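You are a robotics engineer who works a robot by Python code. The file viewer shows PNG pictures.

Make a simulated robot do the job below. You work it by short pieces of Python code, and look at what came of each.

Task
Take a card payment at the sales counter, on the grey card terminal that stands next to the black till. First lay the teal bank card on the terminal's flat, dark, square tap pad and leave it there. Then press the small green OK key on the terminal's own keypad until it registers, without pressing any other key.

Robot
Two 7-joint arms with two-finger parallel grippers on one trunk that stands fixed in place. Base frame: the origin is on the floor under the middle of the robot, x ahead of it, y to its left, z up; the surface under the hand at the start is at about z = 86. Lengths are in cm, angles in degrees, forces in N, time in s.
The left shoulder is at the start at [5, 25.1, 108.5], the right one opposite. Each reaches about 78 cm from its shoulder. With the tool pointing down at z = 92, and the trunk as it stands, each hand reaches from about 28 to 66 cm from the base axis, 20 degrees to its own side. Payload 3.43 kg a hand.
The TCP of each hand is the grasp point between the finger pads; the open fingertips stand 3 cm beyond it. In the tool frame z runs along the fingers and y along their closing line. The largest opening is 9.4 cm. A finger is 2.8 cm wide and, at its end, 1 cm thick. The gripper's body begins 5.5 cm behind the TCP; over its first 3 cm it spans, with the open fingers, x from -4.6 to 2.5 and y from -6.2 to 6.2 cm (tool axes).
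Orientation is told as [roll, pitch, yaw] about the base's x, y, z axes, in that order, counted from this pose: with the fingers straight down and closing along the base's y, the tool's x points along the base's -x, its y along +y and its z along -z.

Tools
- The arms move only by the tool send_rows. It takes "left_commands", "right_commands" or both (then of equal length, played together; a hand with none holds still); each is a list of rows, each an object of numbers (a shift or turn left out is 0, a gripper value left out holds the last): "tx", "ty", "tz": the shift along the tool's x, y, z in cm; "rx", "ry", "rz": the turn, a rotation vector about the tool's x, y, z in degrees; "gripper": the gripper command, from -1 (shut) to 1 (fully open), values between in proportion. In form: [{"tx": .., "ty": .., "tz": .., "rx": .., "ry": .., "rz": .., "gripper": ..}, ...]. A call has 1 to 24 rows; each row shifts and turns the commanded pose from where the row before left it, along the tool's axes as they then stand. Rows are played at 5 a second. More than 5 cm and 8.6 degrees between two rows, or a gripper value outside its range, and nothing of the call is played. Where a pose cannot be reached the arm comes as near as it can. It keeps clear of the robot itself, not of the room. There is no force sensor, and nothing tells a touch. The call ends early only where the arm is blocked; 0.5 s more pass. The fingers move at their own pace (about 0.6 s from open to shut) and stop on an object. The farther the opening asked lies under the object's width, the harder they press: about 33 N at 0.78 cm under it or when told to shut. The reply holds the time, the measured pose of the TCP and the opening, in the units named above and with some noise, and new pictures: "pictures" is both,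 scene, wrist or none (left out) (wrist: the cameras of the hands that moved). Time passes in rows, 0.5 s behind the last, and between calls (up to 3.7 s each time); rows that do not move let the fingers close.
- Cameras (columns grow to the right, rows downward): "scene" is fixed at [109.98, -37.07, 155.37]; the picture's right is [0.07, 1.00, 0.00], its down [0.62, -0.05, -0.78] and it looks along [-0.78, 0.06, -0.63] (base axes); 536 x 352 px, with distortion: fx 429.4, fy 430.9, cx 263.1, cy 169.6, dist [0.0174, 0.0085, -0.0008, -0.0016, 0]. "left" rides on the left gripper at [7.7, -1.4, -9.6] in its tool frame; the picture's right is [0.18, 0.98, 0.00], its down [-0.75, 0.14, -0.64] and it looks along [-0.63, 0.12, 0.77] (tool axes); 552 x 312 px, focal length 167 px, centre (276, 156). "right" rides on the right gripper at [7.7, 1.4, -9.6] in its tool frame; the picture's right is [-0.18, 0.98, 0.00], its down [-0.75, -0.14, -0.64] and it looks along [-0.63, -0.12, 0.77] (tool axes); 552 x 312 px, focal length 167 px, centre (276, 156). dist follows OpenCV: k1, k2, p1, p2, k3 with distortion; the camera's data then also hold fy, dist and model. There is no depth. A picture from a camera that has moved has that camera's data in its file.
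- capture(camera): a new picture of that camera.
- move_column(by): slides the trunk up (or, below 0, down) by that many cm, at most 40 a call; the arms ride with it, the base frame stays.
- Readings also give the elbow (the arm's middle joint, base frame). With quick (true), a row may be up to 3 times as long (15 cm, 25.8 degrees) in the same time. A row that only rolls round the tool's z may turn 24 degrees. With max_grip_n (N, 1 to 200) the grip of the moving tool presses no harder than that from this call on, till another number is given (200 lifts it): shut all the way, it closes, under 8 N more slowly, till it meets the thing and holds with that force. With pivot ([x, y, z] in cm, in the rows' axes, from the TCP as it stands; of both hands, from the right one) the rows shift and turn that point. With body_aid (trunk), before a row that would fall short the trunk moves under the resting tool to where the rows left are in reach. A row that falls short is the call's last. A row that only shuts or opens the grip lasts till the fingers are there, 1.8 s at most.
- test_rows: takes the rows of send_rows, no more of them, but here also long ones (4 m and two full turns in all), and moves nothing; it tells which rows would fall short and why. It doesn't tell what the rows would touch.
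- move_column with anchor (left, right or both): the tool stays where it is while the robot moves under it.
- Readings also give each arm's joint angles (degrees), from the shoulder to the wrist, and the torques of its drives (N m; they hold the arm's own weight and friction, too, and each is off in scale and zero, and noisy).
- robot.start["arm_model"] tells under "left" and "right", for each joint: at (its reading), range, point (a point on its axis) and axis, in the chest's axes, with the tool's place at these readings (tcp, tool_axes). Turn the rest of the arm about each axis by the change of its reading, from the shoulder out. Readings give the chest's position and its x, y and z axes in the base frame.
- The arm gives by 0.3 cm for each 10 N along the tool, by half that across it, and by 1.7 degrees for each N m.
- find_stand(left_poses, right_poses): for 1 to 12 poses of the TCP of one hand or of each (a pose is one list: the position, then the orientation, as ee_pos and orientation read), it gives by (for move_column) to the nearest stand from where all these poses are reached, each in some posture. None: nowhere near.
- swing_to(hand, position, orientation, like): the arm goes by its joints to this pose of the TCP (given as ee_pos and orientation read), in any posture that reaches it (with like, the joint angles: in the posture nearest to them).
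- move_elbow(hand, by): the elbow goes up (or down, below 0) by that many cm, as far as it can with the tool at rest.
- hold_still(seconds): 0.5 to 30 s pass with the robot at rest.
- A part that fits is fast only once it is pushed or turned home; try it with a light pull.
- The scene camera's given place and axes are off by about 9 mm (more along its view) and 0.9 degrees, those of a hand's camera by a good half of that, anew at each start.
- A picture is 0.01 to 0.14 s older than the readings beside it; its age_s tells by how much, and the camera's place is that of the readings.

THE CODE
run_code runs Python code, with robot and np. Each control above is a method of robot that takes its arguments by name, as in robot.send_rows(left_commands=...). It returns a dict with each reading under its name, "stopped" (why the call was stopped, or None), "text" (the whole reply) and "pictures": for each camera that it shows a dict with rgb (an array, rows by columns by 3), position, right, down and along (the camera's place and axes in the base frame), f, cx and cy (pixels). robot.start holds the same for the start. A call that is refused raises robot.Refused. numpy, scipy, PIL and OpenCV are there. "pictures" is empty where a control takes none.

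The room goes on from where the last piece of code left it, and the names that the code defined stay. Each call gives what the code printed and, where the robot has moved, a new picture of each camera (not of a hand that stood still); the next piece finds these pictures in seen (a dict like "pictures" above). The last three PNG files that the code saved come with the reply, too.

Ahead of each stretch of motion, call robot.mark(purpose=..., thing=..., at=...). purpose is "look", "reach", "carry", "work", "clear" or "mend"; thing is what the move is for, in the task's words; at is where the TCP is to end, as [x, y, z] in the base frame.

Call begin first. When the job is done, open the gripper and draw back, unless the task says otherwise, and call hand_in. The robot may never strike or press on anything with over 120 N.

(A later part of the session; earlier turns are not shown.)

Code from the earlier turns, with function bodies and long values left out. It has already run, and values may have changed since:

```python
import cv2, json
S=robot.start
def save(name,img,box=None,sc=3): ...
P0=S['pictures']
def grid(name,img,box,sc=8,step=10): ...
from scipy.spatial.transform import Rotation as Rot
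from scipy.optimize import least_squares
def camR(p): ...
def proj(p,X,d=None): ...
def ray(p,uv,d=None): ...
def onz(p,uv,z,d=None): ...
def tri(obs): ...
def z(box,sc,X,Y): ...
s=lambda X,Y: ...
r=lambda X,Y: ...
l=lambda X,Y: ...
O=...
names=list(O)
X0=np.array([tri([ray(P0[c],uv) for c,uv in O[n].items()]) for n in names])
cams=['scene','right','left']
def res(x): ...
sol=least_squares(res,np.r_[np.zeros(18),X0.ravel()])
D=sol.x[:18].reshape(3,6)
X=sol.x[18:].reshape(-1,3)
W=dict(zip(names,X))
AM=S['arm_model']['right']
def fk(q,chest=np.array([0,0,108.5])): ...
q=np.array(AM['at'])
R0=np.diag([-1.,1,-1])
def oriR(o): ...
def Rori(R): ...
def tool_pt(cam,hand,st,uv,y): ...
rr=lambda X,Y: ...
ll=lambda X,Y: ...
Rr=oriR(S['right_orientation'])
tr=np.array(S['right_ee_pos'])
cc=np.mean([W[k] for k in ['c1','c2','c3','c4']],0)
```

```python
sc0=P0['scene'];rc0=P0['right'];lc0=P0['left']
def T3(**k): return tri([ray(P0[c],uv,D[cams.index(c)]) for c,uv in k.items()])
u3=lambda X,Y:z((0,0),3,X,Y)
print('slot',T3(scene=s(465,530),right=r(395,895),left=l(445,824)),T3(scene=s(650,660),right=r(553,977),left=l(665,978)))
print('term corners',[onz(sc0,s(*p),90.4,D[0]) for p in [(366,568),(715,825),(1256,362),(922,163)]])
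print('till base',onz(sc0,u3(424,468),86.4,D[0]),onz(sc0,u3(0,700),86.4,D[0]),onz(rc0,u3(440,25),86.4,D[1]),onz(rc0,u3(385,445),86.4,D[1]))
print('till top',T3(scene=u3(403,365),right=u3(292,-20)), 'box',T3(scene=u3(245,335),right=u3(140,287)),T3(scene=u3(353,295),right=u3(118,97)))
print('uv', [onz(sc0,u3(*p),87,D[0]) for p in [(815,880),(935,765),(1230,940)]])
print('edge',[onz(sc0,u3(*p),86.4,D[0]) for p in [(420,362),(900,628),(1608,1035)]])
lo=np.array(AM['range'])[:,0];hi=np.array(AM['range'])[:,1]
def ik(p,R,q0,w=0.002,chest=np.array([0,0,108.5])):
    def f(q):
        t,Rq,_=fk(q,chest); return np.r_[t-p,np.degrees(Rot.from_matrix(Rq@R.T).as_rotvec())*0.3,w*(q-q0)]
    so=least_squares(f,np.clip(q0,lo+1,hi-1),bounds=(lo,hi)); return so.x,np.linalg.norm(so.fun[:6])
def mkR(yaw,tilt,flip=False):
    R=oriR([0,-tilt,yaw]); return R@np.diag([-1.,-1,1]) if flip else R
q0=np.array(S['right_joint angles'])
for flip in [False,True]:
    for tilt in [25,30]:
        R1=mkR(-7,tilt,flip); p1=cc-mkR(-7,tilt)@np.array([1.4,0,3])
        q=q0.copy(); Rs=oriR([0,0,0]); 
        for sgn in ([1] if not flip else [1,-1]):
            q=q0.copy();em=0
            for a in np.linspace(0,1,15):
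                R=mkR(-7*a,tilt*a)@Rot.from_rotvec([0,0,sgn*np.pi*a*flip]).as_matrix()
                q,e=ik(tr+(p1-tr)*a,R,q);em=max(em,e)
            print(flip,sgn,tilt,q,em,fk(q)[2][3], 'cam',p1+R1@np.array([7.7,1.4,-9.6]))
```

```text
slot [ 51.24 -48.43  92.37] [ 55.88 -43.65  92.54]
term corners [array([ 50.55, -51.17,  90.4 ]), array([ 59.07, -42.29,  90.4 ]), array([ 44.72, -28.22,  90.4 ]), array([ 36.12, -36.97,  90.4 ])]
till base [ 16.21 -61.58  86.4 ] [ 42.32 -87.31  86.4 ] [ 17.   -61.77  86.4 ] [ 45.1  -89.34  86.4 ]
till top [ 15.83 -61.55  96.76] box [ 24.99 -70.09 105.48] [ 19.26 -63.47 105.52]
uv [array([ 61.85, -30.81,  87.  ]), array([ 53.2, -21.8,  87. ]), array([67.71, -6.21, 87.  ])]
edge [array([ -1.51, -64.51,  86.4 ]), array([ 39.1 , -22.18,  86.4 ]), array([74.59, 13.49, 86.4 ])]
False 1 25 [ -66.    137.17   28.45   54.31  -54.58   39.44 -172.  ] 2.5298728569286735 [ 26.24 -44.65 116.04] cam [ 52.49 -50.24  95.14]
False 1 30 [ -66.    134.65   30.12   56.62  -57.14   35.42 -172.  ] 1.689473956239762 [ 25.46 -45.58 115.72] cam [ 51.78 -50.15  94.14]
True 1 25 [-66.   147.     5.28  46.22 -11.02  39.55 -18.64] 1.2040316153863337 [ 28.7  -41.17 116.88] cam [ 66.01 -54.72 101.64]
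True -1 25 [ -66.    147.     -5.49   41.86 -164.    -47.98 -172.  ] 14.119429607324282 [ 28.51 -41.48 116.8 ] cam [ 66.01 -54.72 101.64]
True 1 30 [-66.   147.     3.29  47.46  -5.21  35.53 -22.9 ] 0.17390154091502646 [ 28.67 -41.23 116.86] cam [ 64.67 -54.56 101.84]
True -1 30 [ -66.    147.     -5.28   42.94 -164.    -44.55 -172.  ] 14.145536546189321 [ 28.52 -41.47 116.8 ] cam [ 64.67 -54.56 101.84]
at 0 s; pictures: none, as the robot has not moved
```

```python
from scipy.spatial.transform import Slerp
def rows_from(poses,p0,Rs,grips=None):
    out=[];p=np.array(p0,float);R=Rs
    for i,(pn,Rn) in enumerate(poses):
        t=R.T@(pn-p); rv=np.degrees(Rot.from_matrix(R.T@Rn).as_rotvec())
        row=dict(zip(['tx','ty','tz','rx','ry','rz'],[float(v) for v in np.r_[t,rv]]))
        if grips is not None and grips[i] is not None: row['gripper']=float(grips[i])
        out.append(row);p=np.array(pn,float);R=Rn
    return out
def mk(yaw,tilt,spin): return mkR(yaw,tilt)@Rot.from_rotvec([0,0,np.radians(spin)]).as_matrix()
for tilt in [24,27,30]:
    Rg=mk(-7,tilt,180); pg=cc-Rg@np.array([-1.4,0,3])
    ppre=pg+np.array([-2,0.3,7])
    poses=[(tr+(ppre-tr)*a,mk(-7*a,tilt*a,180*a)) for a in np.linspace(0,1,23)[1:]]+[((pg+ppre)/2,Rg),(pg,Rg)]
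    t=robot.test_rows(right_commands=rows_from(poses,tr,Rr)); print(tilt,t['text'])
rng=np.random.default_rng(0)
Rg=mk(-7,27,180); pg=cc-Rg@np.array([-1.4,0,3])
sols=[]
for i in range(40):
    q,e=ik(pg,Rg,rng.uniform(lo,hi))
    if e<0.02: sols.append(np.r_[q,fk(q)[2][3]])
for s_ in sorted(sols,key=lambda a:a[0]): print(s_)
```

```text
24 right hand would fall short: row 24 (row 24: joint 1, 2 at its end (1 is at the shoulder); short by 2.9 cm and 0.0 degrees; another posture of the arm reaches the last pose; with body_aid the robot looks for a place from which the rows are in reach)
27 right hand would fall short: row 24 (row 24: joint 1, 2 at its end (1 is at the shoulder); short by 1.3 cm and 0.0 degrees; another posture of the arm reaches the last pose; with body_aid the robot looks for a place from which the rows are in reach)
30 every row is in reach
[  65.33   29.71    1.72   40.04 -161.13   82.26  -16.89   29.3   -39.91   99.54]
[  65.55   32.91   -7.38   39.99 -152.63   80.95  -13.81   28.69  -41.06   99.9 ]
[  65.57   33.07   -7.85   40.   -152.21   80.88  -13.65   28.66  -41.12   99.92]
[  66.47   36.42  -17.99   40.06 -143.16   78.99  -10.59   28.05  -42.28  100.53]
[ 66.97  22.69  21.14  39.94  -0.3  -83.41 155.77  30.74 -37.25  99.58]
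[ 67.2   37.76 -22.55  39.9   40.71 -78.   170.56  27.84 -42.73 100.9 ]
[ 68.28  39.5  -28.61  39.87  45.78 -76.63 172.    27.55 -43.3  101.4 ]
[ 77.09  11.47  60.86  40.02 139.52  78.09 -38.78  33.31 -32.73 103.01]
[ 83.06   9.24  77.48  40.   123.    73.19 -43.2   33.9  -31.81 105.42]
[ 85.25  47.95 -83.25  40.04 -93.96  62.62  -1.21  26.35 -45.88 106.96]
[ 87.53  48.03 -89.22  40.01 -89.71  61.05  -1.19  26.36 -45.91 107.61]
[ 87.66   8.76  89.59  39.91 -69.05 -68.97 134.58  34.09 -31.61 107.33]
[ 89.57  48.   -94.56  40.02 -85.87  59.63  -1.24  26.39 -45.9  108.18]
[ 93.48   9.48 104.99  39.94 -84.69 -63.13 133.09  34.02 -31.91 109.75]
[ 93.91   9.58 106.15  39.99 -85.87 -62.68 132.99  34.   -31.95 109.93]
[ 99.65  12.13 122.46  39.98  76.49  56.33 -46.38  33.52 -33.01 112.27]
[101.64  13.49 128.65  40.02  69.4   53.98 -45.53  33.24 -33.57 113.05]
[ 105.23   41.91 -141.8    39.83  134.14  -47.8   172.     27.58  -44.07  113.03]
[ 106.48   40.66 -147.     39.9   -40.47   46.66   -9.51   27.8   -43.68  113.5 ]
[106.5   18.69 147.    39.96  46.64  47.88 -40.57  32.17 -35.68 114.81]
[ 106.52   40.69 -147.     39.98  -40.54   46.62   -9.45   27.79  -43.69  113.51]
at 0 s; pictures: scene
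```

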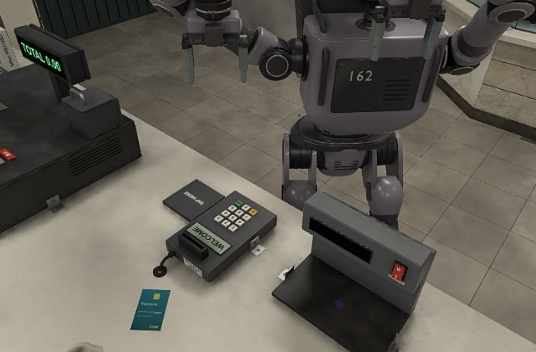

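```python
def ikm(p,R,q0,chest=np.array([0,0,108.5])):
    def f(q):
        t,Rq,_=fk(q,chest); m=np.minimum(q-lo,hi-q)
        return np.r_[t-p,np.degrees(Rot.from_matrix(Rq@R.T).as_rotvec())*0.3,0.0005*(q-q0),0.005*np.maximum(0,20-m)]
    so=least_squares(f,np.clip(q0,lo+1,hi-1),bounds=(lo,hi)); return so.x,np.linalg.norm(so.fun[:6])
qq=np.array([-62,143,5,50,-5,35,-22.])
for dz in [0,-5]:
  for tilt in [27,30,33,35,37]:
    Rg=mk(-7,tilt,180); pg=cc-Rg@np.array([-1.4,0,3])
    q,e=ikm(pg,Rg,qq,np.array([0,0,108.5+dz])); print(dz,tilt,q,round(e,3))
pc=np.mean([W[k] for k in ['p1','p2','p3','p4']],0); print(pc)
for tilt in [30,35]:
    Rp=mk(-45,tilt,180); pp=pc-Rp@np.array([-1.4,0,3]); q,e=ikm(pp,Rp,qq); print('pad',q,e,fk(q)[2][[3,5]])
    pk=W['ok']-Rp@np.array([-1.4,0,3]); q,e=ikm(pk,Rp,q); print('key',q,e,fk(q)[2][[3,5]])
```

```text
0 27 [-66.   147.     4.52  46.68  -8.89  38.   -20.16] 0.784
0 30 [-66.   147.     3.29  47.46  -5.18  35.53 -22.92] 0.174
0 33 [-66.   139.29  18.68  51.28 -29.77  32.8  -11.66] 0.003
0 35 [-64.96 137.71  19.46  54.29 -33.04  29.55  -9.82] 0.002
0 37 [-63.76 136.86  18.56  57.04 -33.86  26.01  -9.14] 0.002
-5 27 [-66.   142.21  23.01  39.62 -31.49  50.35 -11.93] 0.004
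-5 30 [-63.32 139.33  24.39  46.07 -36.53  45.01  -9.  ] 0.003
-5 33 [-60.75 137.48  23.19  51.47 -38.67  39.61  -7.11] 0.002
-5 35 [-59.24 136.38  22.31  54.65 -40.06  36.14  -5.89] 0.002
-5 37 [-57.87 135.4   21.36  57.57 -41.41  32.72  -4.67] 0.001
[ 34.74 -46.67  87.16]
pad [  -3.11  125.72  -21.1   132.73 -114.87   49.43  102.74] 0.0010808379705761933 [[  7.77 -49.69 125.16]
 [ 27.82 -39.76 106.92]]
key [ -31.15  127.84   23.98  128.33 -103.05   68.44  110.47] 0.0003134116297548665 [[ 16.33 -48.12 123.73]
 [ 33.77 -29.31 110.45]]
pad [  -0.11  120.26  -22.38  136.16 -124.84   56.91  107.6 ] 0.00126151875255185 [[  6.87 -51.2  122.84]
 [ 26.63 -38.57 105.99]]
key [ -33.42  127.82   25.75  131.41 -109.85   72.02  116.43] 0.0005301382149765277 [[ 16.93 -48.09 123.31]
 [ 32.58 -28.12 109.52]]
at 0 s; pictures: none, as the robot has not moved
```

```python
TILT=34
Rg=mk(-7,TILT,180); TIP=np.array([-1.4,0,3.])
pg=cc-Rg@TIP
ppre=pg+np.array([-1.0,0.12,5.0])
def bez(P,a):
    P=[np.array(p,float) for p in P]
    while len(P)>1: P=[p*(1-a)+q*a for p,q in zip(P[:-1],P[1:])]
    return P[0]
N=24
aa=np.linspace(0,1,N+1)[1:]
ss=0.5*aa+0.5*(3*aa**2-2*aa**3)
poses=[(bez([tr,[54,-50,113],ppre],s_),mk(-7*a,TILT*a,180*a)) for a,s_ in zip(aa,ss)]
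gw=lambda w: 2*w/9.4-1
grips=[None]*N; grips[10]=gw(7.2)
rows=rows_from(poses,tr,Rr,grips)
print(max(np.linalg.norm([r_['rx'],r_['ry'],r_['rz']]) for r_ in rows),max(np.linalg.norm([r_['tx'],r_['ty'],r_['tz']]) for r_ in rows))
t=robot.test_rows(right_commands=rows); print(t['text'])
if 'every row' in t['text']:
    robot.mark(purpose='reach',thing='teal bank card',at=[float(v) for v in ppre])
    r1=robot.send_rows(right_commands=rows,pictures='both'); print(r1['text'])
    cmdp,cmdR=poses[-1]
    print(cmdp,Rori(cmdR))
    save('r.png',r1['pictures']['right']['rgb'],None,3)
```

```text
7.919212080591569 2.215131308565324
every row is in reach
time: 5.3
left_ee_pos: [33.95, -4.03, 124.0]
left_orientation: [-0.1, 0.1, 0.1]
left_gripper_width: 9.39
left_joint angles: [135.3, -5.8, -81.3, 55.8, -51.4, 115.2, -105.7]
left_joint torques: [9.28, 6.44, 4.64, -3.96, 0.02, 0.09, 0.0]
left_elbow: [25.5, 20.04, 129.69]
right_ee_pos: [61.84, -52.77, 94.72]
right_orientation: [0.0, 34.1, 173.3]
right_gripper_width: 7.18
right_joint angles: [-55.8, 138.7, 14.2, 57.2, -31.5, 34.6, -9.5]
right_joint torques: [12.49, 5.15, 3.07, -4.33, -0.14, -0.61, -0.13]
right_elbow: [24.66, -44.5, 119.53]
right joints allow a turn about the tool's z of: [190.0, -170.0]
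trunk travel left (down, up): [-30.0, 13.2]
chest position: [-0.06, -0.04, 108.62]
chest axes: [[1.0, 0.0, 0.0002], [0.0, 1.0, 0.0001], [-0.0002, -0.0001, 1.0]]
[ 61.76 -52.79  94.65] [  0.  34. 173.]
at 5 s; pictures: scene, right, r.png
```

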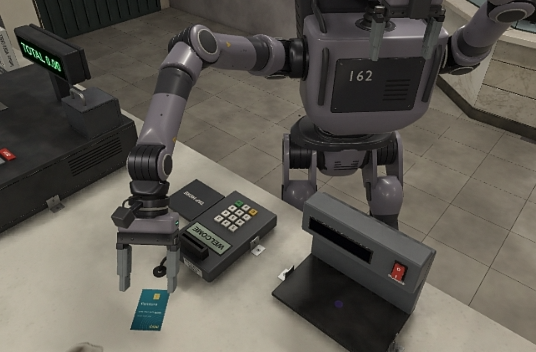

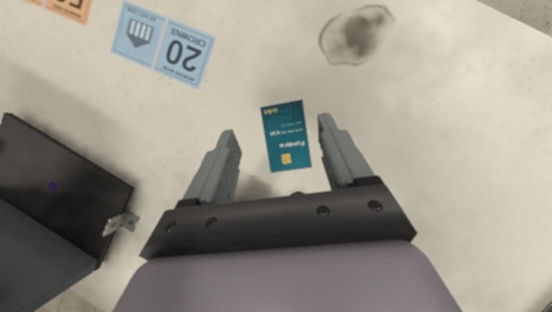

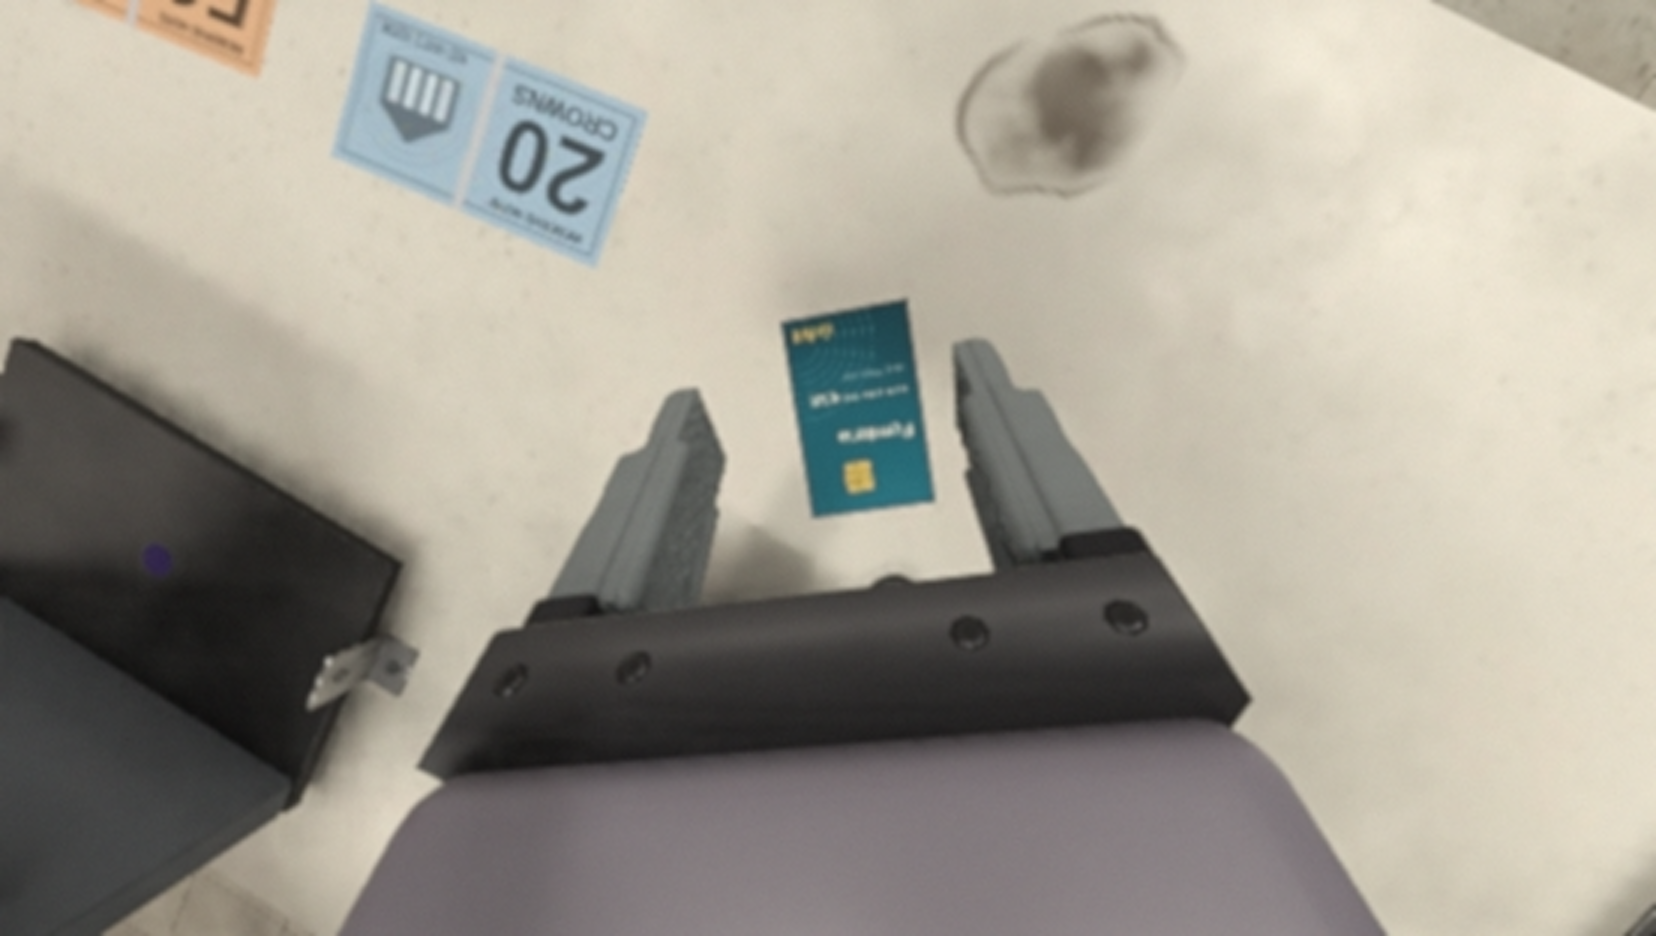

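```python
P1=r1['pictures']
def avgcap(cam,n=6):
    ps=[robot.capture(camera=cam)['pictures'][cam] for _ in range(n)]
    p=dict(ps[-1]); p['rgb']=np.mean([q['rgb'].astype(float) for q in ps],0).round().astype(np.uint8)
    for k in ['position','right','down','along']: p[k]=np.mean([q[k] for q in ps],0)
    return p
rc1=avgcap('right'); sc1=avgcap('scene')
print({k:v for k,v in rc1.items() if k!='rgb'})
grid('r.png',rc1['rgb'],(205,90,355,190),10)
grid('s.png',sc1['rgb'],(105,235,205,340),12)
```

```text
{'position': array([ 62.81, -54.2 , 107.03]), 'right': array([-0.27, -0.96, -0.1 ]), 'down': array([-0.96,  0.26,  0.11]), 'along': array([-0.08,  0.13, -0.99]), 'f': 166.7, 'cx': 276.0, 'cy': 156.0, 'age_s': 0.029}
at 5 s; pictures: r.png, s.png
```

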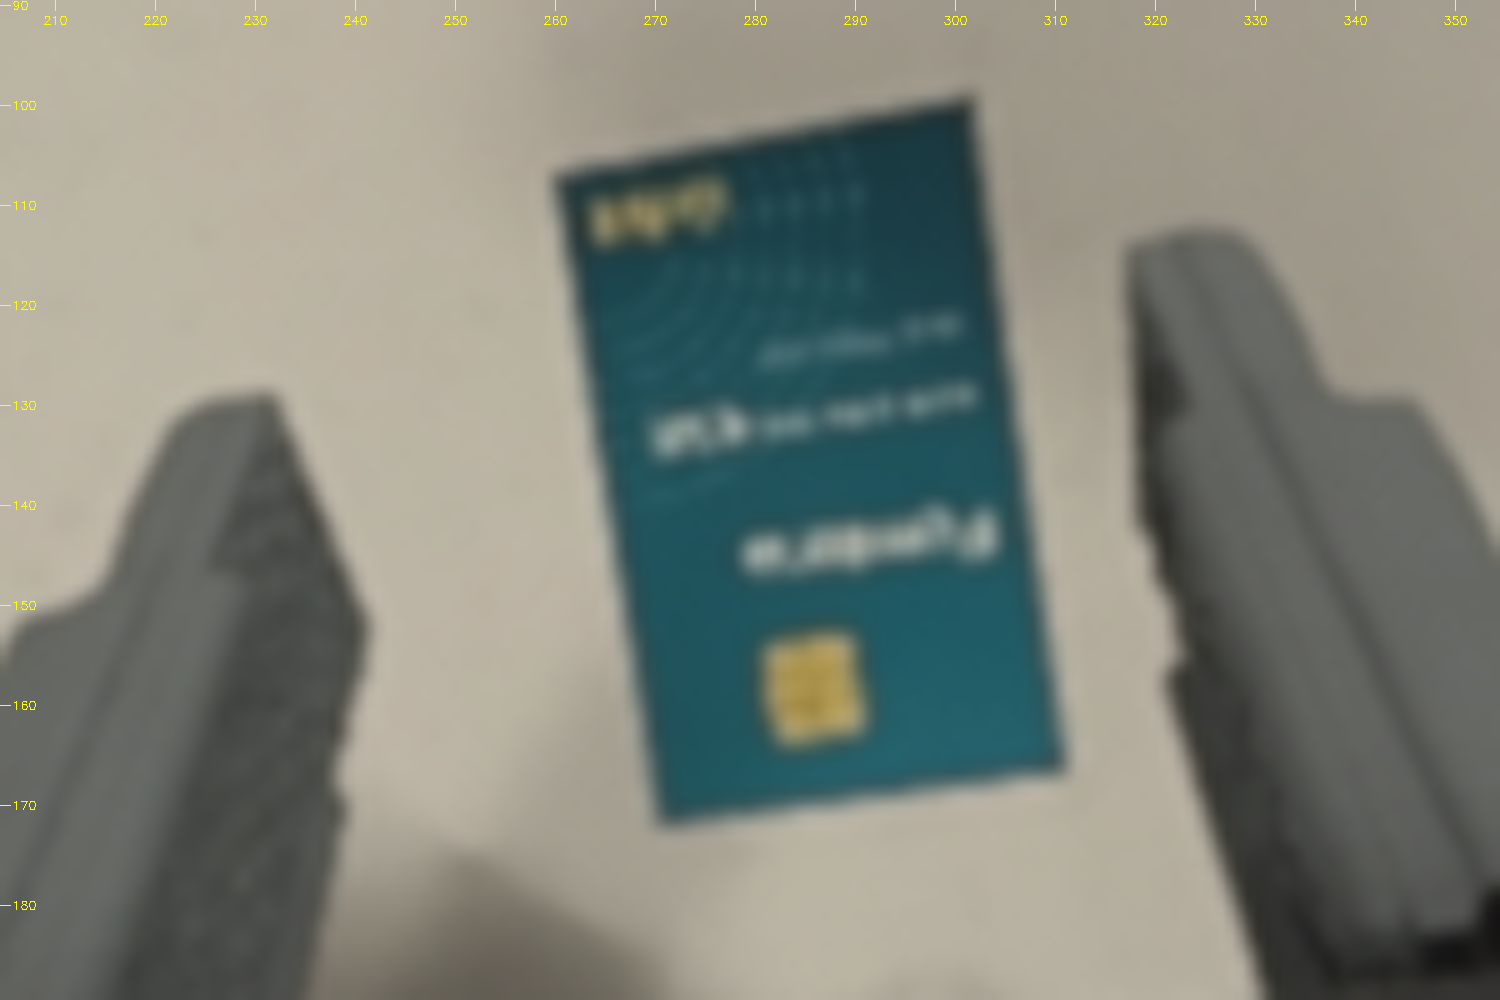

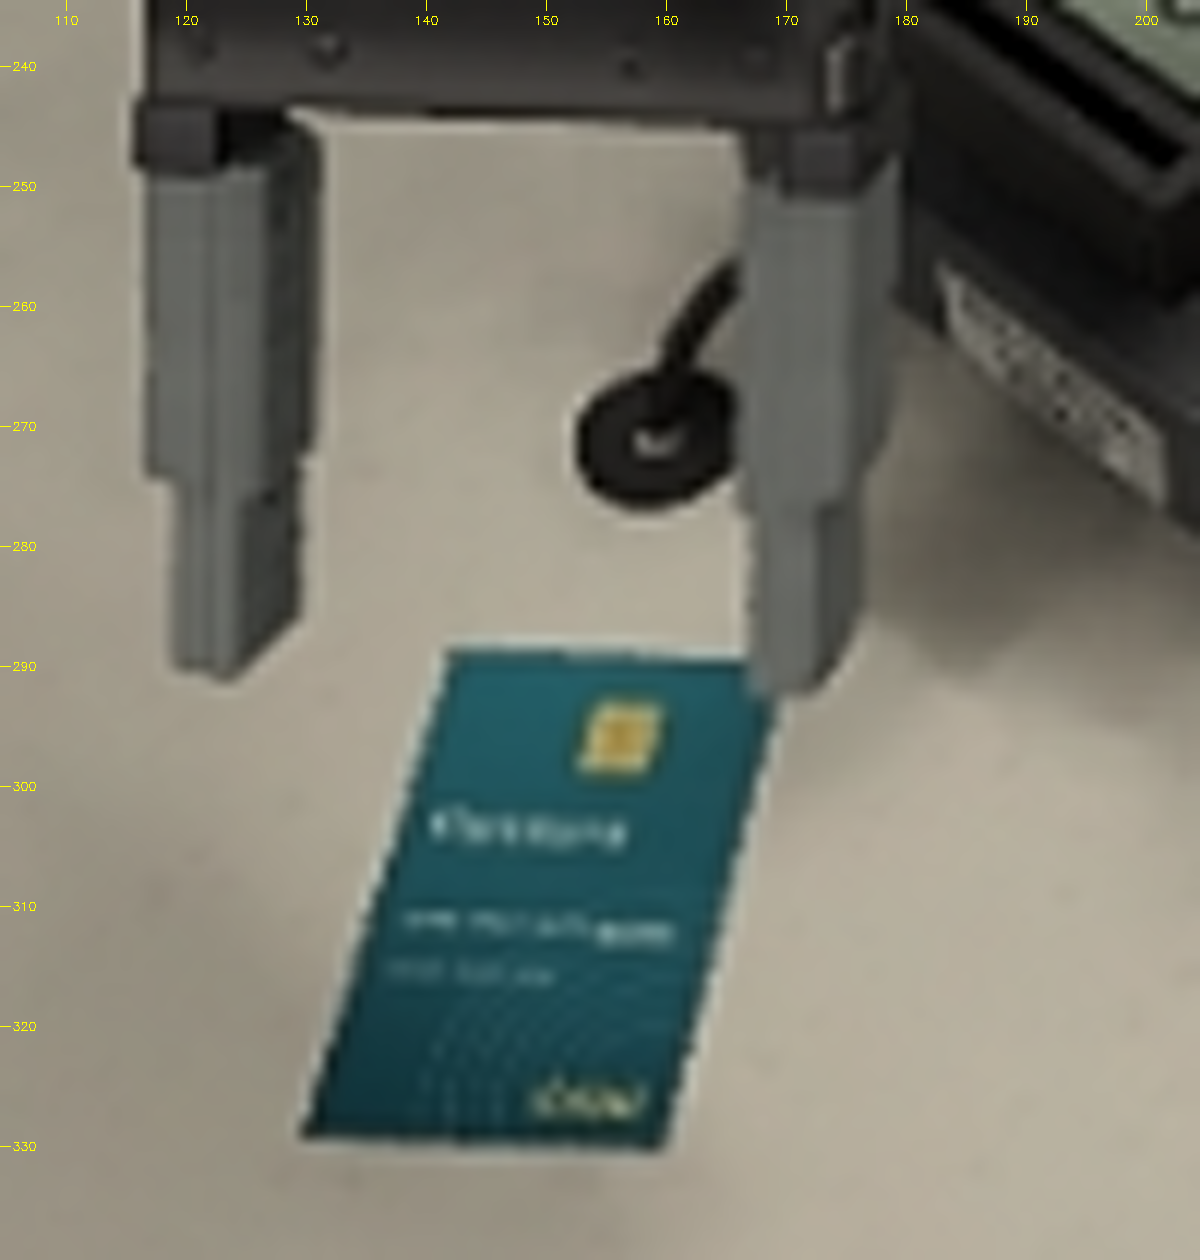

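```python
def pose(st,h='right'): return np.array(st[h+'_ee_pos'],float),oriR(st[h+'_orientation'])
a1=lambda X,Y:z((205,90),10,X,Y); b1=lambda X,Y:z((105,235),12,X,Y); s5=lambda X,Y:z((170,0),5,X,Y)
# obs: (camera dict, calibration index, point name, uv)
OBS=[(P0[c],cams.index(c),n,uv) for n in O for c,uv in O[n].items()]
OBS+=[(rc1,1,'c3',a1(551,172)),(rc1,1,'c4',a1(973,92)),(rc1,1,'c1',a1(1068,773)),(rc1,1,'c2',a1(658,830)),(rc1,1,'chip',a1(813,688))]
OBS+=[(rc1,1,'uvdot',u3(157,560)),(sc0,0,'uvdot',u3(1016,912))]
t1,R1=pose(r1); w1=r1['right_gripper_width']/2
KN=[(rc1,1,t1,R1,(1,-1,w1),a1(277,390)),(rc1,1,t1,R1,(-1,-1,w1),a1(374,625)),(rc1,1,t1,R1,(1,1,w1),a1(1122,243)),(rc1,1,t1,R1,(-1,1,w1),a1(1135,520)),
    (rc0,1,tr,Rr,(1,-1,4.7),rr(363,186)),(rc0,1,tr,Rr,(-1,-1,4.7),rr(429,328)),(rc0,1,tr,Rr,(1,1,4.7),rr(1029,70)),(rc0,1,tr,Rr,(-1,1,4.7),rr(1029,238)),
    (sc1,0,t1,R1,(1,1,w1),b1(236,685)),(sc1,0,t1,R1,(-1,1,w1),b1(302,622)),(sc1,0,t1,R1,(1,-1,w1),b1(747,693)),
    (sc0,0,tr,Rr,(-1,-1,4.7),s5(119,419)),(sc0,0,tr,Rr,(-1,1,4.7),s5(356,414))]
def bundle(OBS,KN,usecard=True,verbose=True):
    names=sorted({o[2] for o in OBS})
    X0=np.array([tri([ray(p,uv) for p,c,n_,uv in OBS if n_==n]) for n in names])
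    def res(x):
        d=x[:18].reshape(3,6); fw,fl=x[18:20]; X=dict(zip(names,x[20:].reshape(-1,3))); out=[]
        for p,c,n,uv in OBS: out+=list((proj(p,X[n],d[c])[0]-uv)/0.35)
        for p,c,t,R,(sx,sy,w),uv in KN: out+=list((proj(p,t+R@np.array([sx*fw,sy*w,fl]),d[c])[0]-uv)/0.6)
        out+=list(d[0]/np.array([.5,.5,.8,.55,.55,.55]))+list(d[1]/np.array([.3,.3,.4,.33,.33,.33]))+list(d[2]/np.array([.3,.3,.4,.33,.33,.33]))
        out+=[(fw-1.35)/0.1,(fl-3)/0.05]
        zz=np.array([X[k][2] for k in ['c1','c2','c3','c4','chip']]); out+=list((zz-zz.mean())/0.02)
        if usecard:
            for a,b,L in [('c1','c2',5.4),('c3','c4',5.4),('c2','c3',8.56),('c1','c4',8.56)]: out.append((np.linalg.norm(X[a]-X[b])-L)/0.03)
        return np.array(out)
    so=least_squares(res,np.r_[np.zeros(18),1.4,3,X0.ravel()])
    d=so.x[:18].reshape(3,6);X=dict(zip(names,so.x[20:].reshape(-1,3)))
    if verbose:
        print(d,so.x[18:20],np.sqrt(np.mean(so.fun**2)))
        print('KN res',(so.fun[2*len(OBS):2*len(OBS)+2*len(KN)]*0.6).reshape(-1,2).T)
    return d,X
for uc in [False,True]:
    D,W=bundle(OBS,KN,uc)
    cc=np.mean([W[k] for k in ['c1','c2','c3','c4']],0); pc=np.mean([W[k] for k in ['p1','p2','p3','p4']],0)
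    print('card',cc,'pad',pc,'ok',W['ok'],'scr',W['scr'])
    for a,b in [('c1','c2'),('c2','c3'),('c4','c3'),('c1','c4')]:
        v=W[b]-W[a]; print(a,b,np.linalg.norm(v).round(2),np.degrees(np.arctan2(v[1],v[0])).round(1))
```

```text
[[ 0.11  0.4  -0.84 -0.25 -0.56  0.26]
 [ 0.06 -0.26 -0.11  0.15  0.25  0.14]
 [ 0.03 -0.19 -0.31  0.12  0.51  0.08]] [1.36 2.99] 0.9278507865412542
KN res [[ 1.87  1.91  1.58  1.07 -1.44 -1.2  -1.84 -2.39  0.23  0.1  -0.64  0.17 -0.41]
 [ 1.21  1.66  1.7   0.95 -2.07 -1.72 -1.17 -1.22 -0.35 -0.59  0.48 -0.51 -0.71]]
card [ 63.36 -53.33  86.25] pad [ 34.61 -46.91  87.05] ok [ 40.59 -36.41  90.54] scr [ 50.7  -32.81  86.28]
c1 c2 5.28 83.8
c2 c3 8.39 -6.8
c4 c3 5.25 83.6
c1 c4 8.37 -6.6
[[ 0.21  0.17 -1.11 -0.09 -0.53  0.35]
 [ 0.05 -0.21 -0.16 -0.05  0.2   0.13]
 [ 0.13 -0.18 -0.35  0.07  0.46  0.02]] [1.37 3.01] 0.9655209900440583
KN res [[ 2.06  2.04  1.34  0.86 -1.18 -1.01 -2.15 -2.65  0.25  0.12 -0.82  0.16 -0.54]
 [ 1.15  1.64  1.69  0.94 -2.11 -1.73 -1.16 -1.21 -0.9  -1.16 -0.01 -0.38 -0.52]]
card [ 63.38 -53.33  86.02] pad [ 34.55 -46.91  86.86] ok [ 40.55 -36.36  90.4 ] scr [ 50.68 -32.73  86.12]
c1 c2 5.38 83.8
c2 c3 8.54 -6.7
c4 c3 5.37 83.7
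c1 c4 8.53 -6.7
at 5 s; pictures: none, as the robot has not moved
```

```python
np.set_printoptions(precision=3,suppress=True,linewidth=150)
for p,(t,R) in [(rc0,(tr,Rr)),(rc1,(t1,R1)),(P1['right'],(t1,R1)),(lc0,pose(S,'left'))]:
    print(R.T@(p['position']-t), (camR(p)@R).ravel())
for i in range(5):
    c=robot.capture(camera='right'); print({k:v for k,v in c.items() if k.startswith('right_') or k=='time'}, c['pictures']['right']['position'])
print(c['text'])
print(fk(np.array(r1['right_joint angles']),np.array(r1['chest position']))[0], fk(np.array(S['right_joint angles']),np.array(S['chest position']))[0])
```

```text
[ 7.55  1.54 -9.68] [-0.182  0.983  0.001 -0.754 -0.139 -0.642 -0.631 -0.118  0.766]
[ 7.837  1.307 -9.56 ] [-0.186  0.983 -0.002 -0.753 -0.144 -0.643 -0.632 -0.118  0.766]
[ 7.837  1.307 -9.56 ] [-0.186  0.983 -0.002 -0.753 -0.144 -0.643 -0.632 -0.118  0.766]
[ 7.839 -1.403 -9.644] [ 0.184  0.983  0.001 -0.752  0.141 -0.644 -0.633  0.118  0.765]
{} [ 62.81 -54.2  107.03]
{} [ 62.81 -54.2  107.03]
{} [ 62.81 -54.2  107.03]
{} [ 62.81 -54.2  107.03]
{} [ 62.81 -54.2  107.03]
taken
[ 61.788 -52.826  94.882] [ 30.188 -39.836 118.448]
at 5 s; pictures: none, as the robot has not moved
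```

```python
MR=np.array([[-0.184,0.983,0],[-0.7535,-0.1415,-0.6425],[-0.6315,-0.118,0.766]]); U,_,Vt=np.linalg.svd(MR); MR=U@Vt
MT=np.array([7.7,1.42,-9.62])
def cpose(p):
    U,_,Vt=np.linalg.svd(camR(p)); R=(U@Vt).T@MR; return np.array(p['position'])-R@MT,R
t0c,R0c=cpose(rc0); t1c,R1c=cpose(rc1); print(t0c-tr,t1c-t1,Rori(R0c),Rori(R1c), t1c-t0c, cmdp-tr)
KN=[(p,c,*((t0c,R0c) if t is tr else (t1c,R1c)),k,uv) for p,c,t,R,k,uv in KN]
for uc in [False,True]:
    D,W=bundle(OBS,KN,uc)
    cc=np.mean([W[k] for k in ['c1','c2','c3','c4']],0); pc=np.mean([W[k] for k in ['p1','p2','p3','p4']],0)
    print('card',cc,'pad',pc,'ok',W['ok'],'scr',W['scr'])
    for a,b in [('c1','c2'),('c2','c3'),('c4','c3'),('c1','c4')]:
        v=W[b]-W[a]; print(a,b,np.linalg.norm(v).round(2),np.degrees(np.arctan2(v[1],v[0])).round(1))
print('tip now',t1c+R1c@TIP)
```

```text
[0.149 0.125 0.058] [0.159 0.095 0.027] [-0.049  0.023  0.101] [  0.017  34.078 173.164] [ 31.67  -13.001 -23.581] [ 31.583 -12.992 -23.622]
[[ 0.279  0.494 -0.941 -0.268 -0.494  0.2  ]
 [ 0.055 -0.233 -0.072  0.04   0.212  0.085]
 [ 0.093 -0.152 -0.258  0.07   0.517  0.028]] [1.358 2.99 ] 0.5528371200279608
KN res [[ 0.119  0.309  0.11  -0.273  0.184  0.278 -0.134 -0.809  0.428  0.324 -0.477  0.369 -0.193]
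 [-0.395  0.318  0.082 -0.403 -0.349 -0.221  0.356  0.084 -0.243 -0.477  0.65  -0.615 -0.875]]
card [ 63.367 -53.327  86.119] pad [ 34.597 -46.881  86.957] ok [ 40.594 -36.372  90.446] scr [ 50.718 -32.769  86.165]
c1 c2 5.29 83.8
c2 c3 8.42 -6.8
c4 c3 5.27 83.6
c1 c4 8.4 -6.7
[[ 0.368  0.3   -1.167 -0.13  -0.471  0.272]
 [ 0.045 -0.191 -0.115 -0.122  0.174  0.08 ]
 [ 0.178 -0.145 -0.289  0.031  0.475 -0.019]] [1.362 3.004] 0.6018077110709789
KN res [[ 0.284  0.425 -0.08  -0.438  0.388  0.426 -0.396 -1.031  0.444  0.342 -0.625  0.359 -0.305]
 [-0.439  0.303  0.08  -0.404 -0.397 -0.236  0.363  0.087 -0.706 -0.953  0.241 -0.509 -0.72 ]]
card [ 63.386 -53.331  85.925] pad [ 34.544 -46.882  86.792] ok [ 40.558 -36.328  90.327] scr [ 50.702 -32.701  86.034]
c1 c2 5.38 83.8
c2 c3 8.54 -6.8
c4 c3 5.37 83.7
c1 c4 8.54 -6.7
tip now [ 62.516 -52.738  91.478]
at 5 s; pictures: none, as the robot has not moved
```

```python
OFF=t1c-cmdp   # camera-based frame minus command frame
Rg=mk(-6.8,TILT,180)
TIP=np.array([-1.38,0,3.])
def go(poses,grips=None,pictures='both',**kw):
    global cmdp,cmdR
    rows=rows_from(poses,cmdp,cmdR,grips)
    r_=robot.send_rows(right_commands=rows,pictures=pictures,**kw)
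    cmdp,cmdR=np.array(poses[-1][0]),poses[-1][1]
    print('t',r_['time'],'stopped',r_['stopped'],'pos',r_['right_ee_pos'],r_['right_orientation'],'w',r_['right_gripper_width'])
    print(' q',r_['right_joint angles'],'tau',r_['right_joint torques'],'chest',r_['chest position'])
    if 'right' in r_['pictures']:
        t,R=cpose(r_['pictures']['right']); print(' tip',t+R@TIP,'cmd tip',cmdp+OFF+cmdR@TIP,'ori',Rori(R))
    if r_['stopped'] or 'short' in r_['text']: print(r_['text'])
    return r_
tipg=np.array([63.36,-53.33,86.0])
pg=tipg-Rg@TIP-OFF
p0=cmdp.copy()
poses=[(bez([p0,pg+[0,0,2.5],pg],a),Rg) for a in [0.25,0.5,0.72,0.88,0.96,1.0]]
robot.mark(purpose='reach',thing='teal bank card',at=[float(v) for v in pg])
r2=go(poses,[None,None,gw(6.6),None,None,None])
grid('r.png',r2['pictures']['right']['rgb'],(195,70,365,210),8)
grid('s.png',r2['pictures']['scene']['rgb'],(105,245,205,345),10)
```

```text
t 6.8 stopped None pos [62.75, -53.47, 89.24] [0.0, 33.9, 173.1] w 6.61
 q [-66.1, 138.4, 18.6, 51.9, -29.3, 31.2, -12.9] tau [13.97, 3.04, 2.65, -4.05, -0.15, -0.6, -0.11] chest [-0.05, -0.03, 108.62]
 tip [ 63.322 -53.426  85.959] cmd tip [ 63.36 -53.33  86.  ] ori [  0.051  34.036 173.12 ]
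at 7 s; pictures: scene, right, r.png, s.png
```

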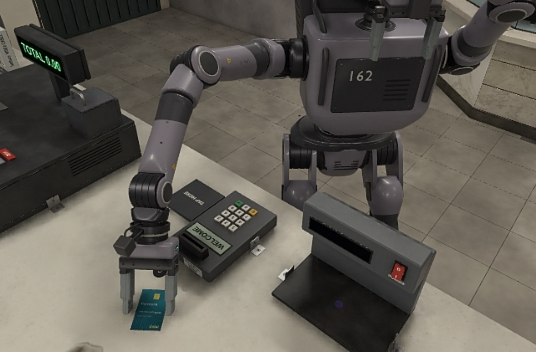

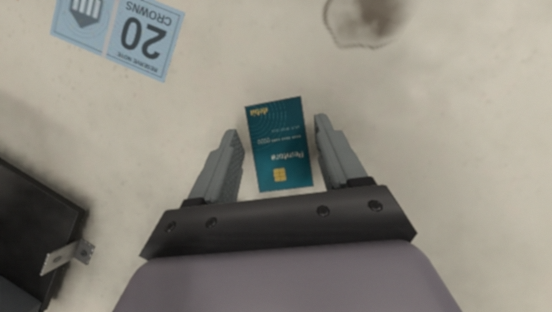

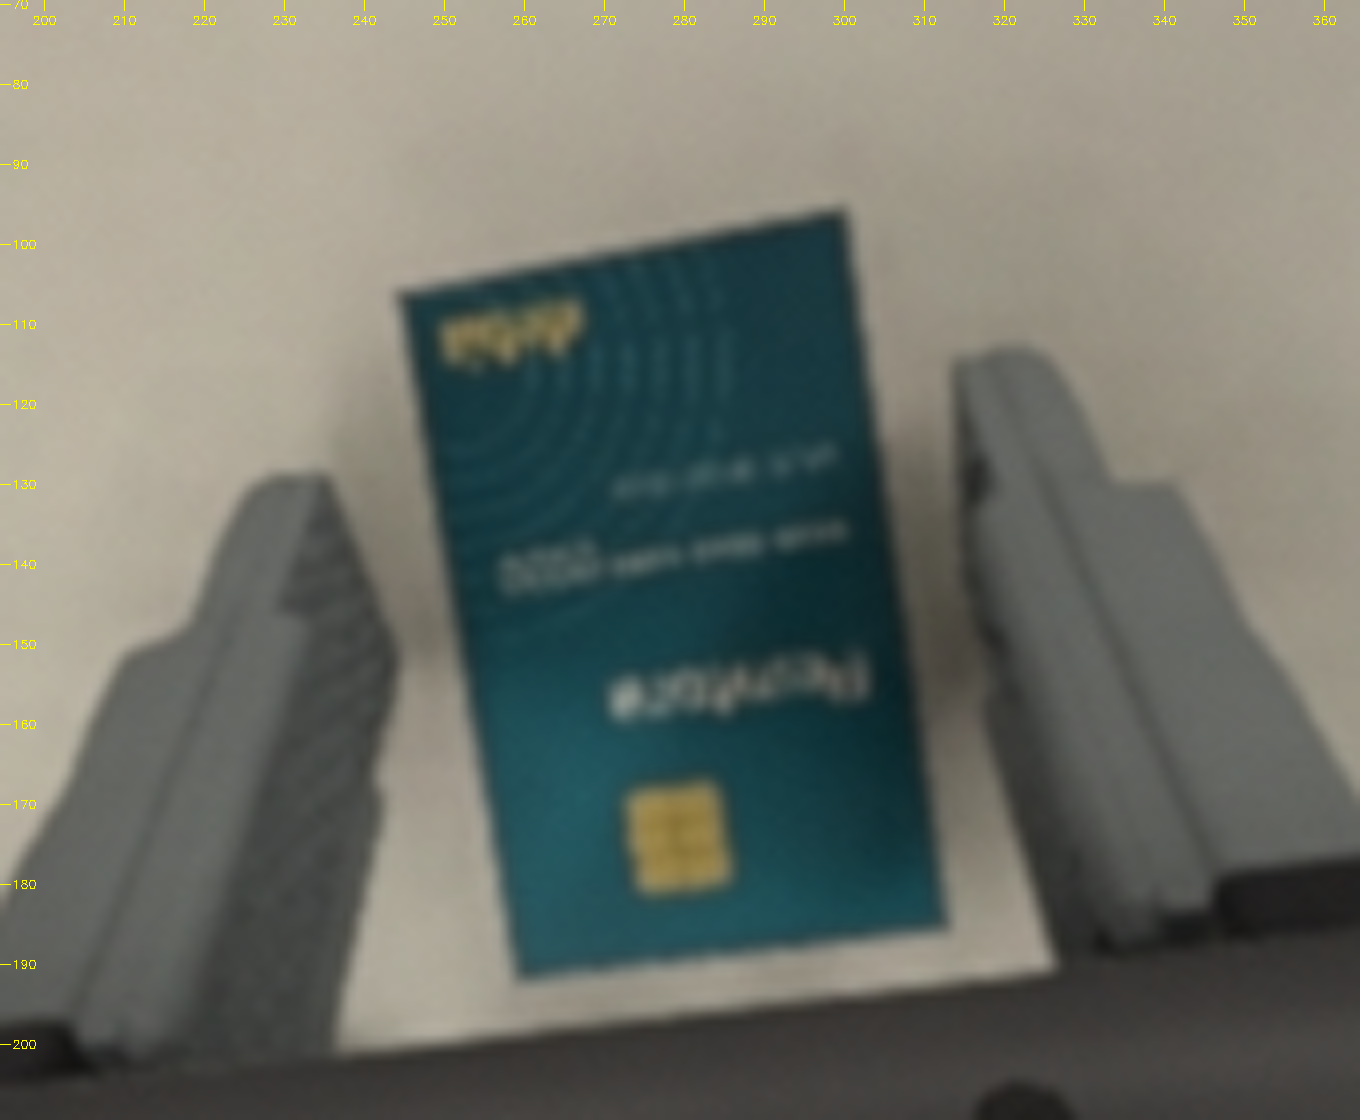

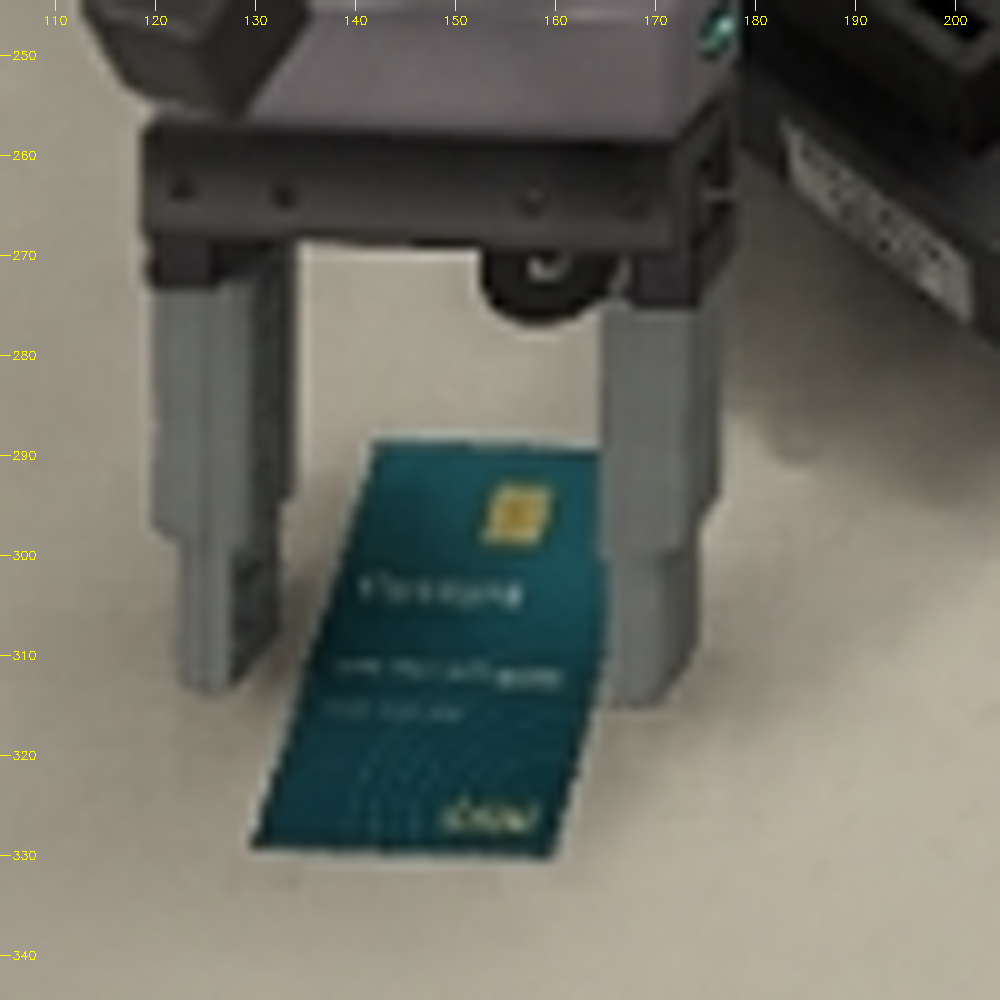

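```python
rc2=r2['pictures']['right']; sc2=r2['pictures']['scene']
a2=lambda X,Y:z((195,70),8,X,Y); b2=lambda X,Y:z((105,245),10,X,Y)
OBS+=[(rc2,1,'c3',a2(395,291)),(rc2,1,'c4',a2(846,206)),(rc2,1,'c1',a2(949,930)),(rc2,1,'c2',a2(519,982)),(rc2,1,'chip',a2(678,838))]
t2c,R2c=cpose(rc2); w2=r2['right_gripper_width']/2
KN+=[(rc2,1,t2c,R2c,(1,-1,w2),a2(328,471)),(rc2,1,t2c,R2c,(-1,-1,w2),a2(402,660)),(rc2,1,t2c,R2c,(1,1,w2),a2(951,357)),
     (sc2,0,t2c,R2c,(1,1,w2),b2(226,695)),(sc2,0,t2c,R2c,(-1,1,w2),b2(281,640))]
for uc in [False,True]:
    D,W=bundle(OBS,KN,uc)
    cc=np.mean([W[k] for k in ['c1','c2','c3','c4']],0); pc=np.mean([W[k] for k in ['p1','p2','p3','p4']],0)
    print('card',cc,'pad',pc,'ok',W['ok'],'scr',W['scr'])
    for a,b in [('c1','c2'),('c2','c3'),('c4','c3'),('c1','c4')]:
        v=W[b]-W[a]; print(a,b,np.linalg.norm(v).round(2),np.degrees(np.arctan2(v[1],v[0])).round(1))
def Jt(q):
    t,R,pts=fk(q); tip=t+R@TIP; J=[]
    for i in range(7):
        dq=np.array(q,float);dq[i]+=0.01; t2,R2,_=fk(dq); J.append((t2+R2@TIP-tip)/np.radians(0.01)/100)
    return np.array(J)
print(Jt(r2['right_joint angles']).T)
```

```text
[[ 0.264  0.265 -1.163 -0.092 -0.54   0.219]
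 [ 0.028 -0.175 -0.117 -0.132  0.161 -0.041]
 [ 0.176 -0.118 -0.247  0.066  0.517 -0.09 ]] [1.356 2.993] 0.6640612481315096
KN res [[ 0.387  0.521  0.02  -0.31   0.491  0.516 -0.299 -0.898  0.615  0.464 -0.433  0.241 -0.406  0.232  0.503 -0.197  0.42   0.006]
 [-0.376  0.261 -0.036 -0.62  -0.308 -0.253  0.218 -0.157 -0.712 -0.948  0.182 -0.658 -0.902 -0.779 -0.158  0.251 -0.243 -0.836]]
card [ 63.396 -53.379  85.918] pad [ 34.551 -46.861  86.775] ok [ 40.584 -36.32   90.32 ] scr [ 50.734 -32.711  86.031]
c1 c2 5.29 83.5
c2 c3 8.46 -6.6
c4 c3 5.31 83.4
c1 c4 8.45 -6.7
[[ 0.314  0.167 -1.288 -0.022 -0.53   0.257]
 [ 0.024 -0.153 -0.153 -0.225  0.138 -0.047]
 [ 0.227 -0.105 -0.269  0.033  0.489 -0.123]] [1.359 3.006] 0.6893907780226844
KN res [[ 0.499  0.603 -0.159 -0.466  0.636  0.627 -0.535 -1.101  0.592  0.448 -0.544  0.212 -0.493  0.334  0.577 -0.362  0.387 -0.021]
 [-0.395  0.257 -0.019 -0.607 -0.331 -0.259  0.242 -0.141 -0.926 -1.174 -0.004 -0.564 -0.781 -0.797 -0.161  0.266 -0.526 -1.129]]
card [ 63.403 -53.377  85.796] pad [ 34.514 -46.858  86.68 ] ok [ 40.558 -36.29   90.251] scr [ 50.719 -32.669  85.953]
c1 c2 5.37 83.4
c2 c3 8.55 -6.7
c4 c3 5.38 83.4
c1 c4 8.54 -6.7
[[ 0.224  0.259  0.235 -0.162  0.037 -0.178  0.002]
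 [ 0.     0.441  0.33   0.334  0.119  0.071  0.014]
 [ 0.582  0.115  0.192 -0.3    0.013 -0.109  0.   ]]
at 7 s; pictures: none, as the robot has not moved
```

```python
pg=cmdp+np.array([0.02,0.04,-0.25])
r3=go([(pg,Rg)])
```

```text
t 7.2 stopped None pos [62.73, -53.47, 89.24] [0.1, 34.1, 173.0] w 6.6
 q [-66.1, 138.4, 18.6, 52.0, -29.3, 31.1, -12.9] tau [11.3, 2.45, 3.11, -3.63, -0.02, -0.61, -0.26] chest [-0.08, -0.01, 108.62]
 tip [ 63.087 -53.423  85.829] cmd tip [ 63.38 -53.29  85.75] ori [  0.03   34.062 173.189]
at 7 s; pictures: scene
```

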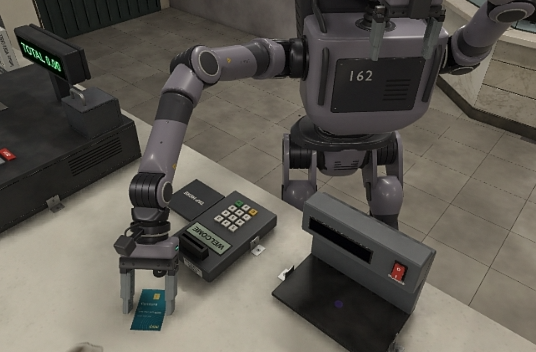

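```python
print(r3['text'])
r4=robot.hold_still(seconds=0.5); print(r4['text'])
rc4=avgcap('right'); print(cpose(rc4))
def shift(a,b,box):
    x0,y0,x1,y1=box
    A=cv2.cvtColor(a[y0:y1,x0:x1],cv2.COLOR_RGB2GRAY).astype(np.float32);B=cv2.cvtColor(b[y0:y1,x0:x1],cv2.COLOR_RGB2GRAY).astype(np.float32)
    Wm=np.eye(2,3,dtype=np.float32)
    c,Wm=cv2.findTransformECC(A,B,Wm,cv2.MOTION_AFFINE,(3,200,1e-7),None,3)
    ctr=np.array([(x1-x0)/2,(y1-y0)/2,1]); return Wm@ctr-ctr[:2], np.sqrt(np.linalg.det(Wm[:,:2]))
print(shift(rc2['rgb'],rc4['rgb'],(246,90,312,190)), shift(rc2['rgb'],rc4['rgb'],(45,0,190,90)))
print(shift(sc2['rgb'],robot.capture(camera='scene')['pictures']['scene']['rgb'],(115,235,180,285)))
```

```text
time: 7.2
left_ee_pos: [33.93, -4.0, 124.01]
left_orientation: [-0.1, 0.1, 0.1]
left_gripper_width: 9.39
left_joint angles: [135.3, -5.8, -81.3, 55.8, -51.4, 115.2, -105.7]
left_joint torques: [9.34, 6.16, 4.62, -3.68, 0.04, 0.02, -0.01]
left_elbow: [25.5, 20.04, 129.69]
right_ee_pos: [62.73, -53.47, 89.24]
right_orientation: [0.1, 34.1, 173.0]
right_gripper_width: 6.6
right_joint angles: [-66.1, 138.4, 18.6, 52.0, -29.3, 31.1, -12.9]
right_joint torques: [11.3, 2.45, 3.11, -3.63, -0.02, -0.61, -0.26]
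right_elbow: [26.32, -44.47, 115.69]
right joints allow a turn about the tool's z of: [200.0, -160.0]
trunk travel left (down, up): [-30.0, 13.2]
chest position: [-0.08, -0.01, 108.62]
chest axes: [[1.0, 0.0, 0.0004], [0.0, 1.0, -0.0003], [-0.0004, 0.0003, 1.0]]
time: 7.7
left_ee_pos: [33.93, -4.0, 123.99]
left_orientation: [-0.1, 0.1, 0.1]
left_gripper_width: 9.39
left_joint angles: [135.3, -5.8, -81.3, 55.8, -51.4, 115.2, -105.7]
left_joint torques: [9.33, 6.52, 4.61, -3.8, -0.01, 0.08, -0.03]
left_elbow: [25.5, 20.04, 129.69]
right_ee_pos: [62.73, -53.47, 89.24]
right_orientation: [0.0, 34.2, 173.1]
right_gripper_width: 6.6
right_joint angles: [-66.1, 138.3, 18.6, 52.0, -29.3, 31.0, -12.9]
right_joint torques: [12.0, 2.94, 2.76, -3.49, -0.07, -0.44, -0.22]
right_elbow: [26.32, -44.47, 115.69]
trunk travel left (down, up): [-30.0, 13.2]
chest position: [-0.08, -0.01, 108.62]
chest axes: [[1.0, 0.0, 0.0004], [0.0, 1.0, -0.0003], [-0.0004, 0.0003, 1.0]]
(array([ 62.549, -53.358,  89.087]), array([[ 0.822, -0.119,  0.556],
       [-0.098, -0.993, -0.067],
       [ 0.56 ,  0.   , -0.828]]))
(array([-0.084, -0.142]), np.float32(0.9994485)) (array([0.084, 0.04 ]), np.float32(0.99797666))
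(array([ 0.088, -0.231]), np.float32(0.9995568))
at 8 s; pictures: scene
```

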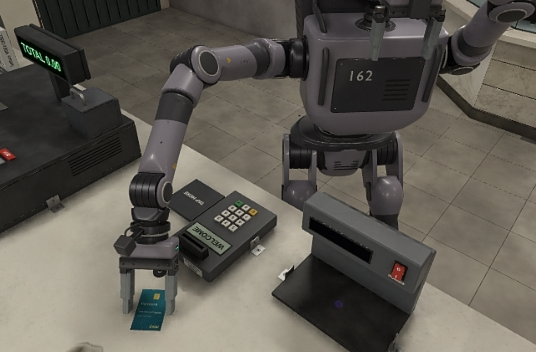

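```python
r5=go([(cmdp+np.array([0,0,0.05]),Rg)]*1+[(cmdp+np.array([0,0,0.05]),Rg)]*5,[-1]+[None]*5,max_grip_n=7)
grid('r.png',r5['pictures']['right']['rgb'],(195,70,365,210),8)
grid('s.png',r5['pictures']['scene']['rgb'],(105,245,205,345),10)
```

```text
t 10.5 stopped None pos [62.79, -53.46, 89.24] [0.1, 34.3, 173.1] w 5.4
 q [-66.1, 138.3, 18.6, 52.1, -29.3, 30.6, -12.9] tau [11.93, 3.35, 2.72, -3.38, -0.05, -0.36, -0.18] chest [-0.08, -0.01, 108.62]
 tip [ 63.231 -53.446  85.957] cmd tip [ 63.38 -53.29  85.8 ] ori [  0.01   34.322 173.054]
at 11 s; pictures: scene, right, r.png, s.png
```

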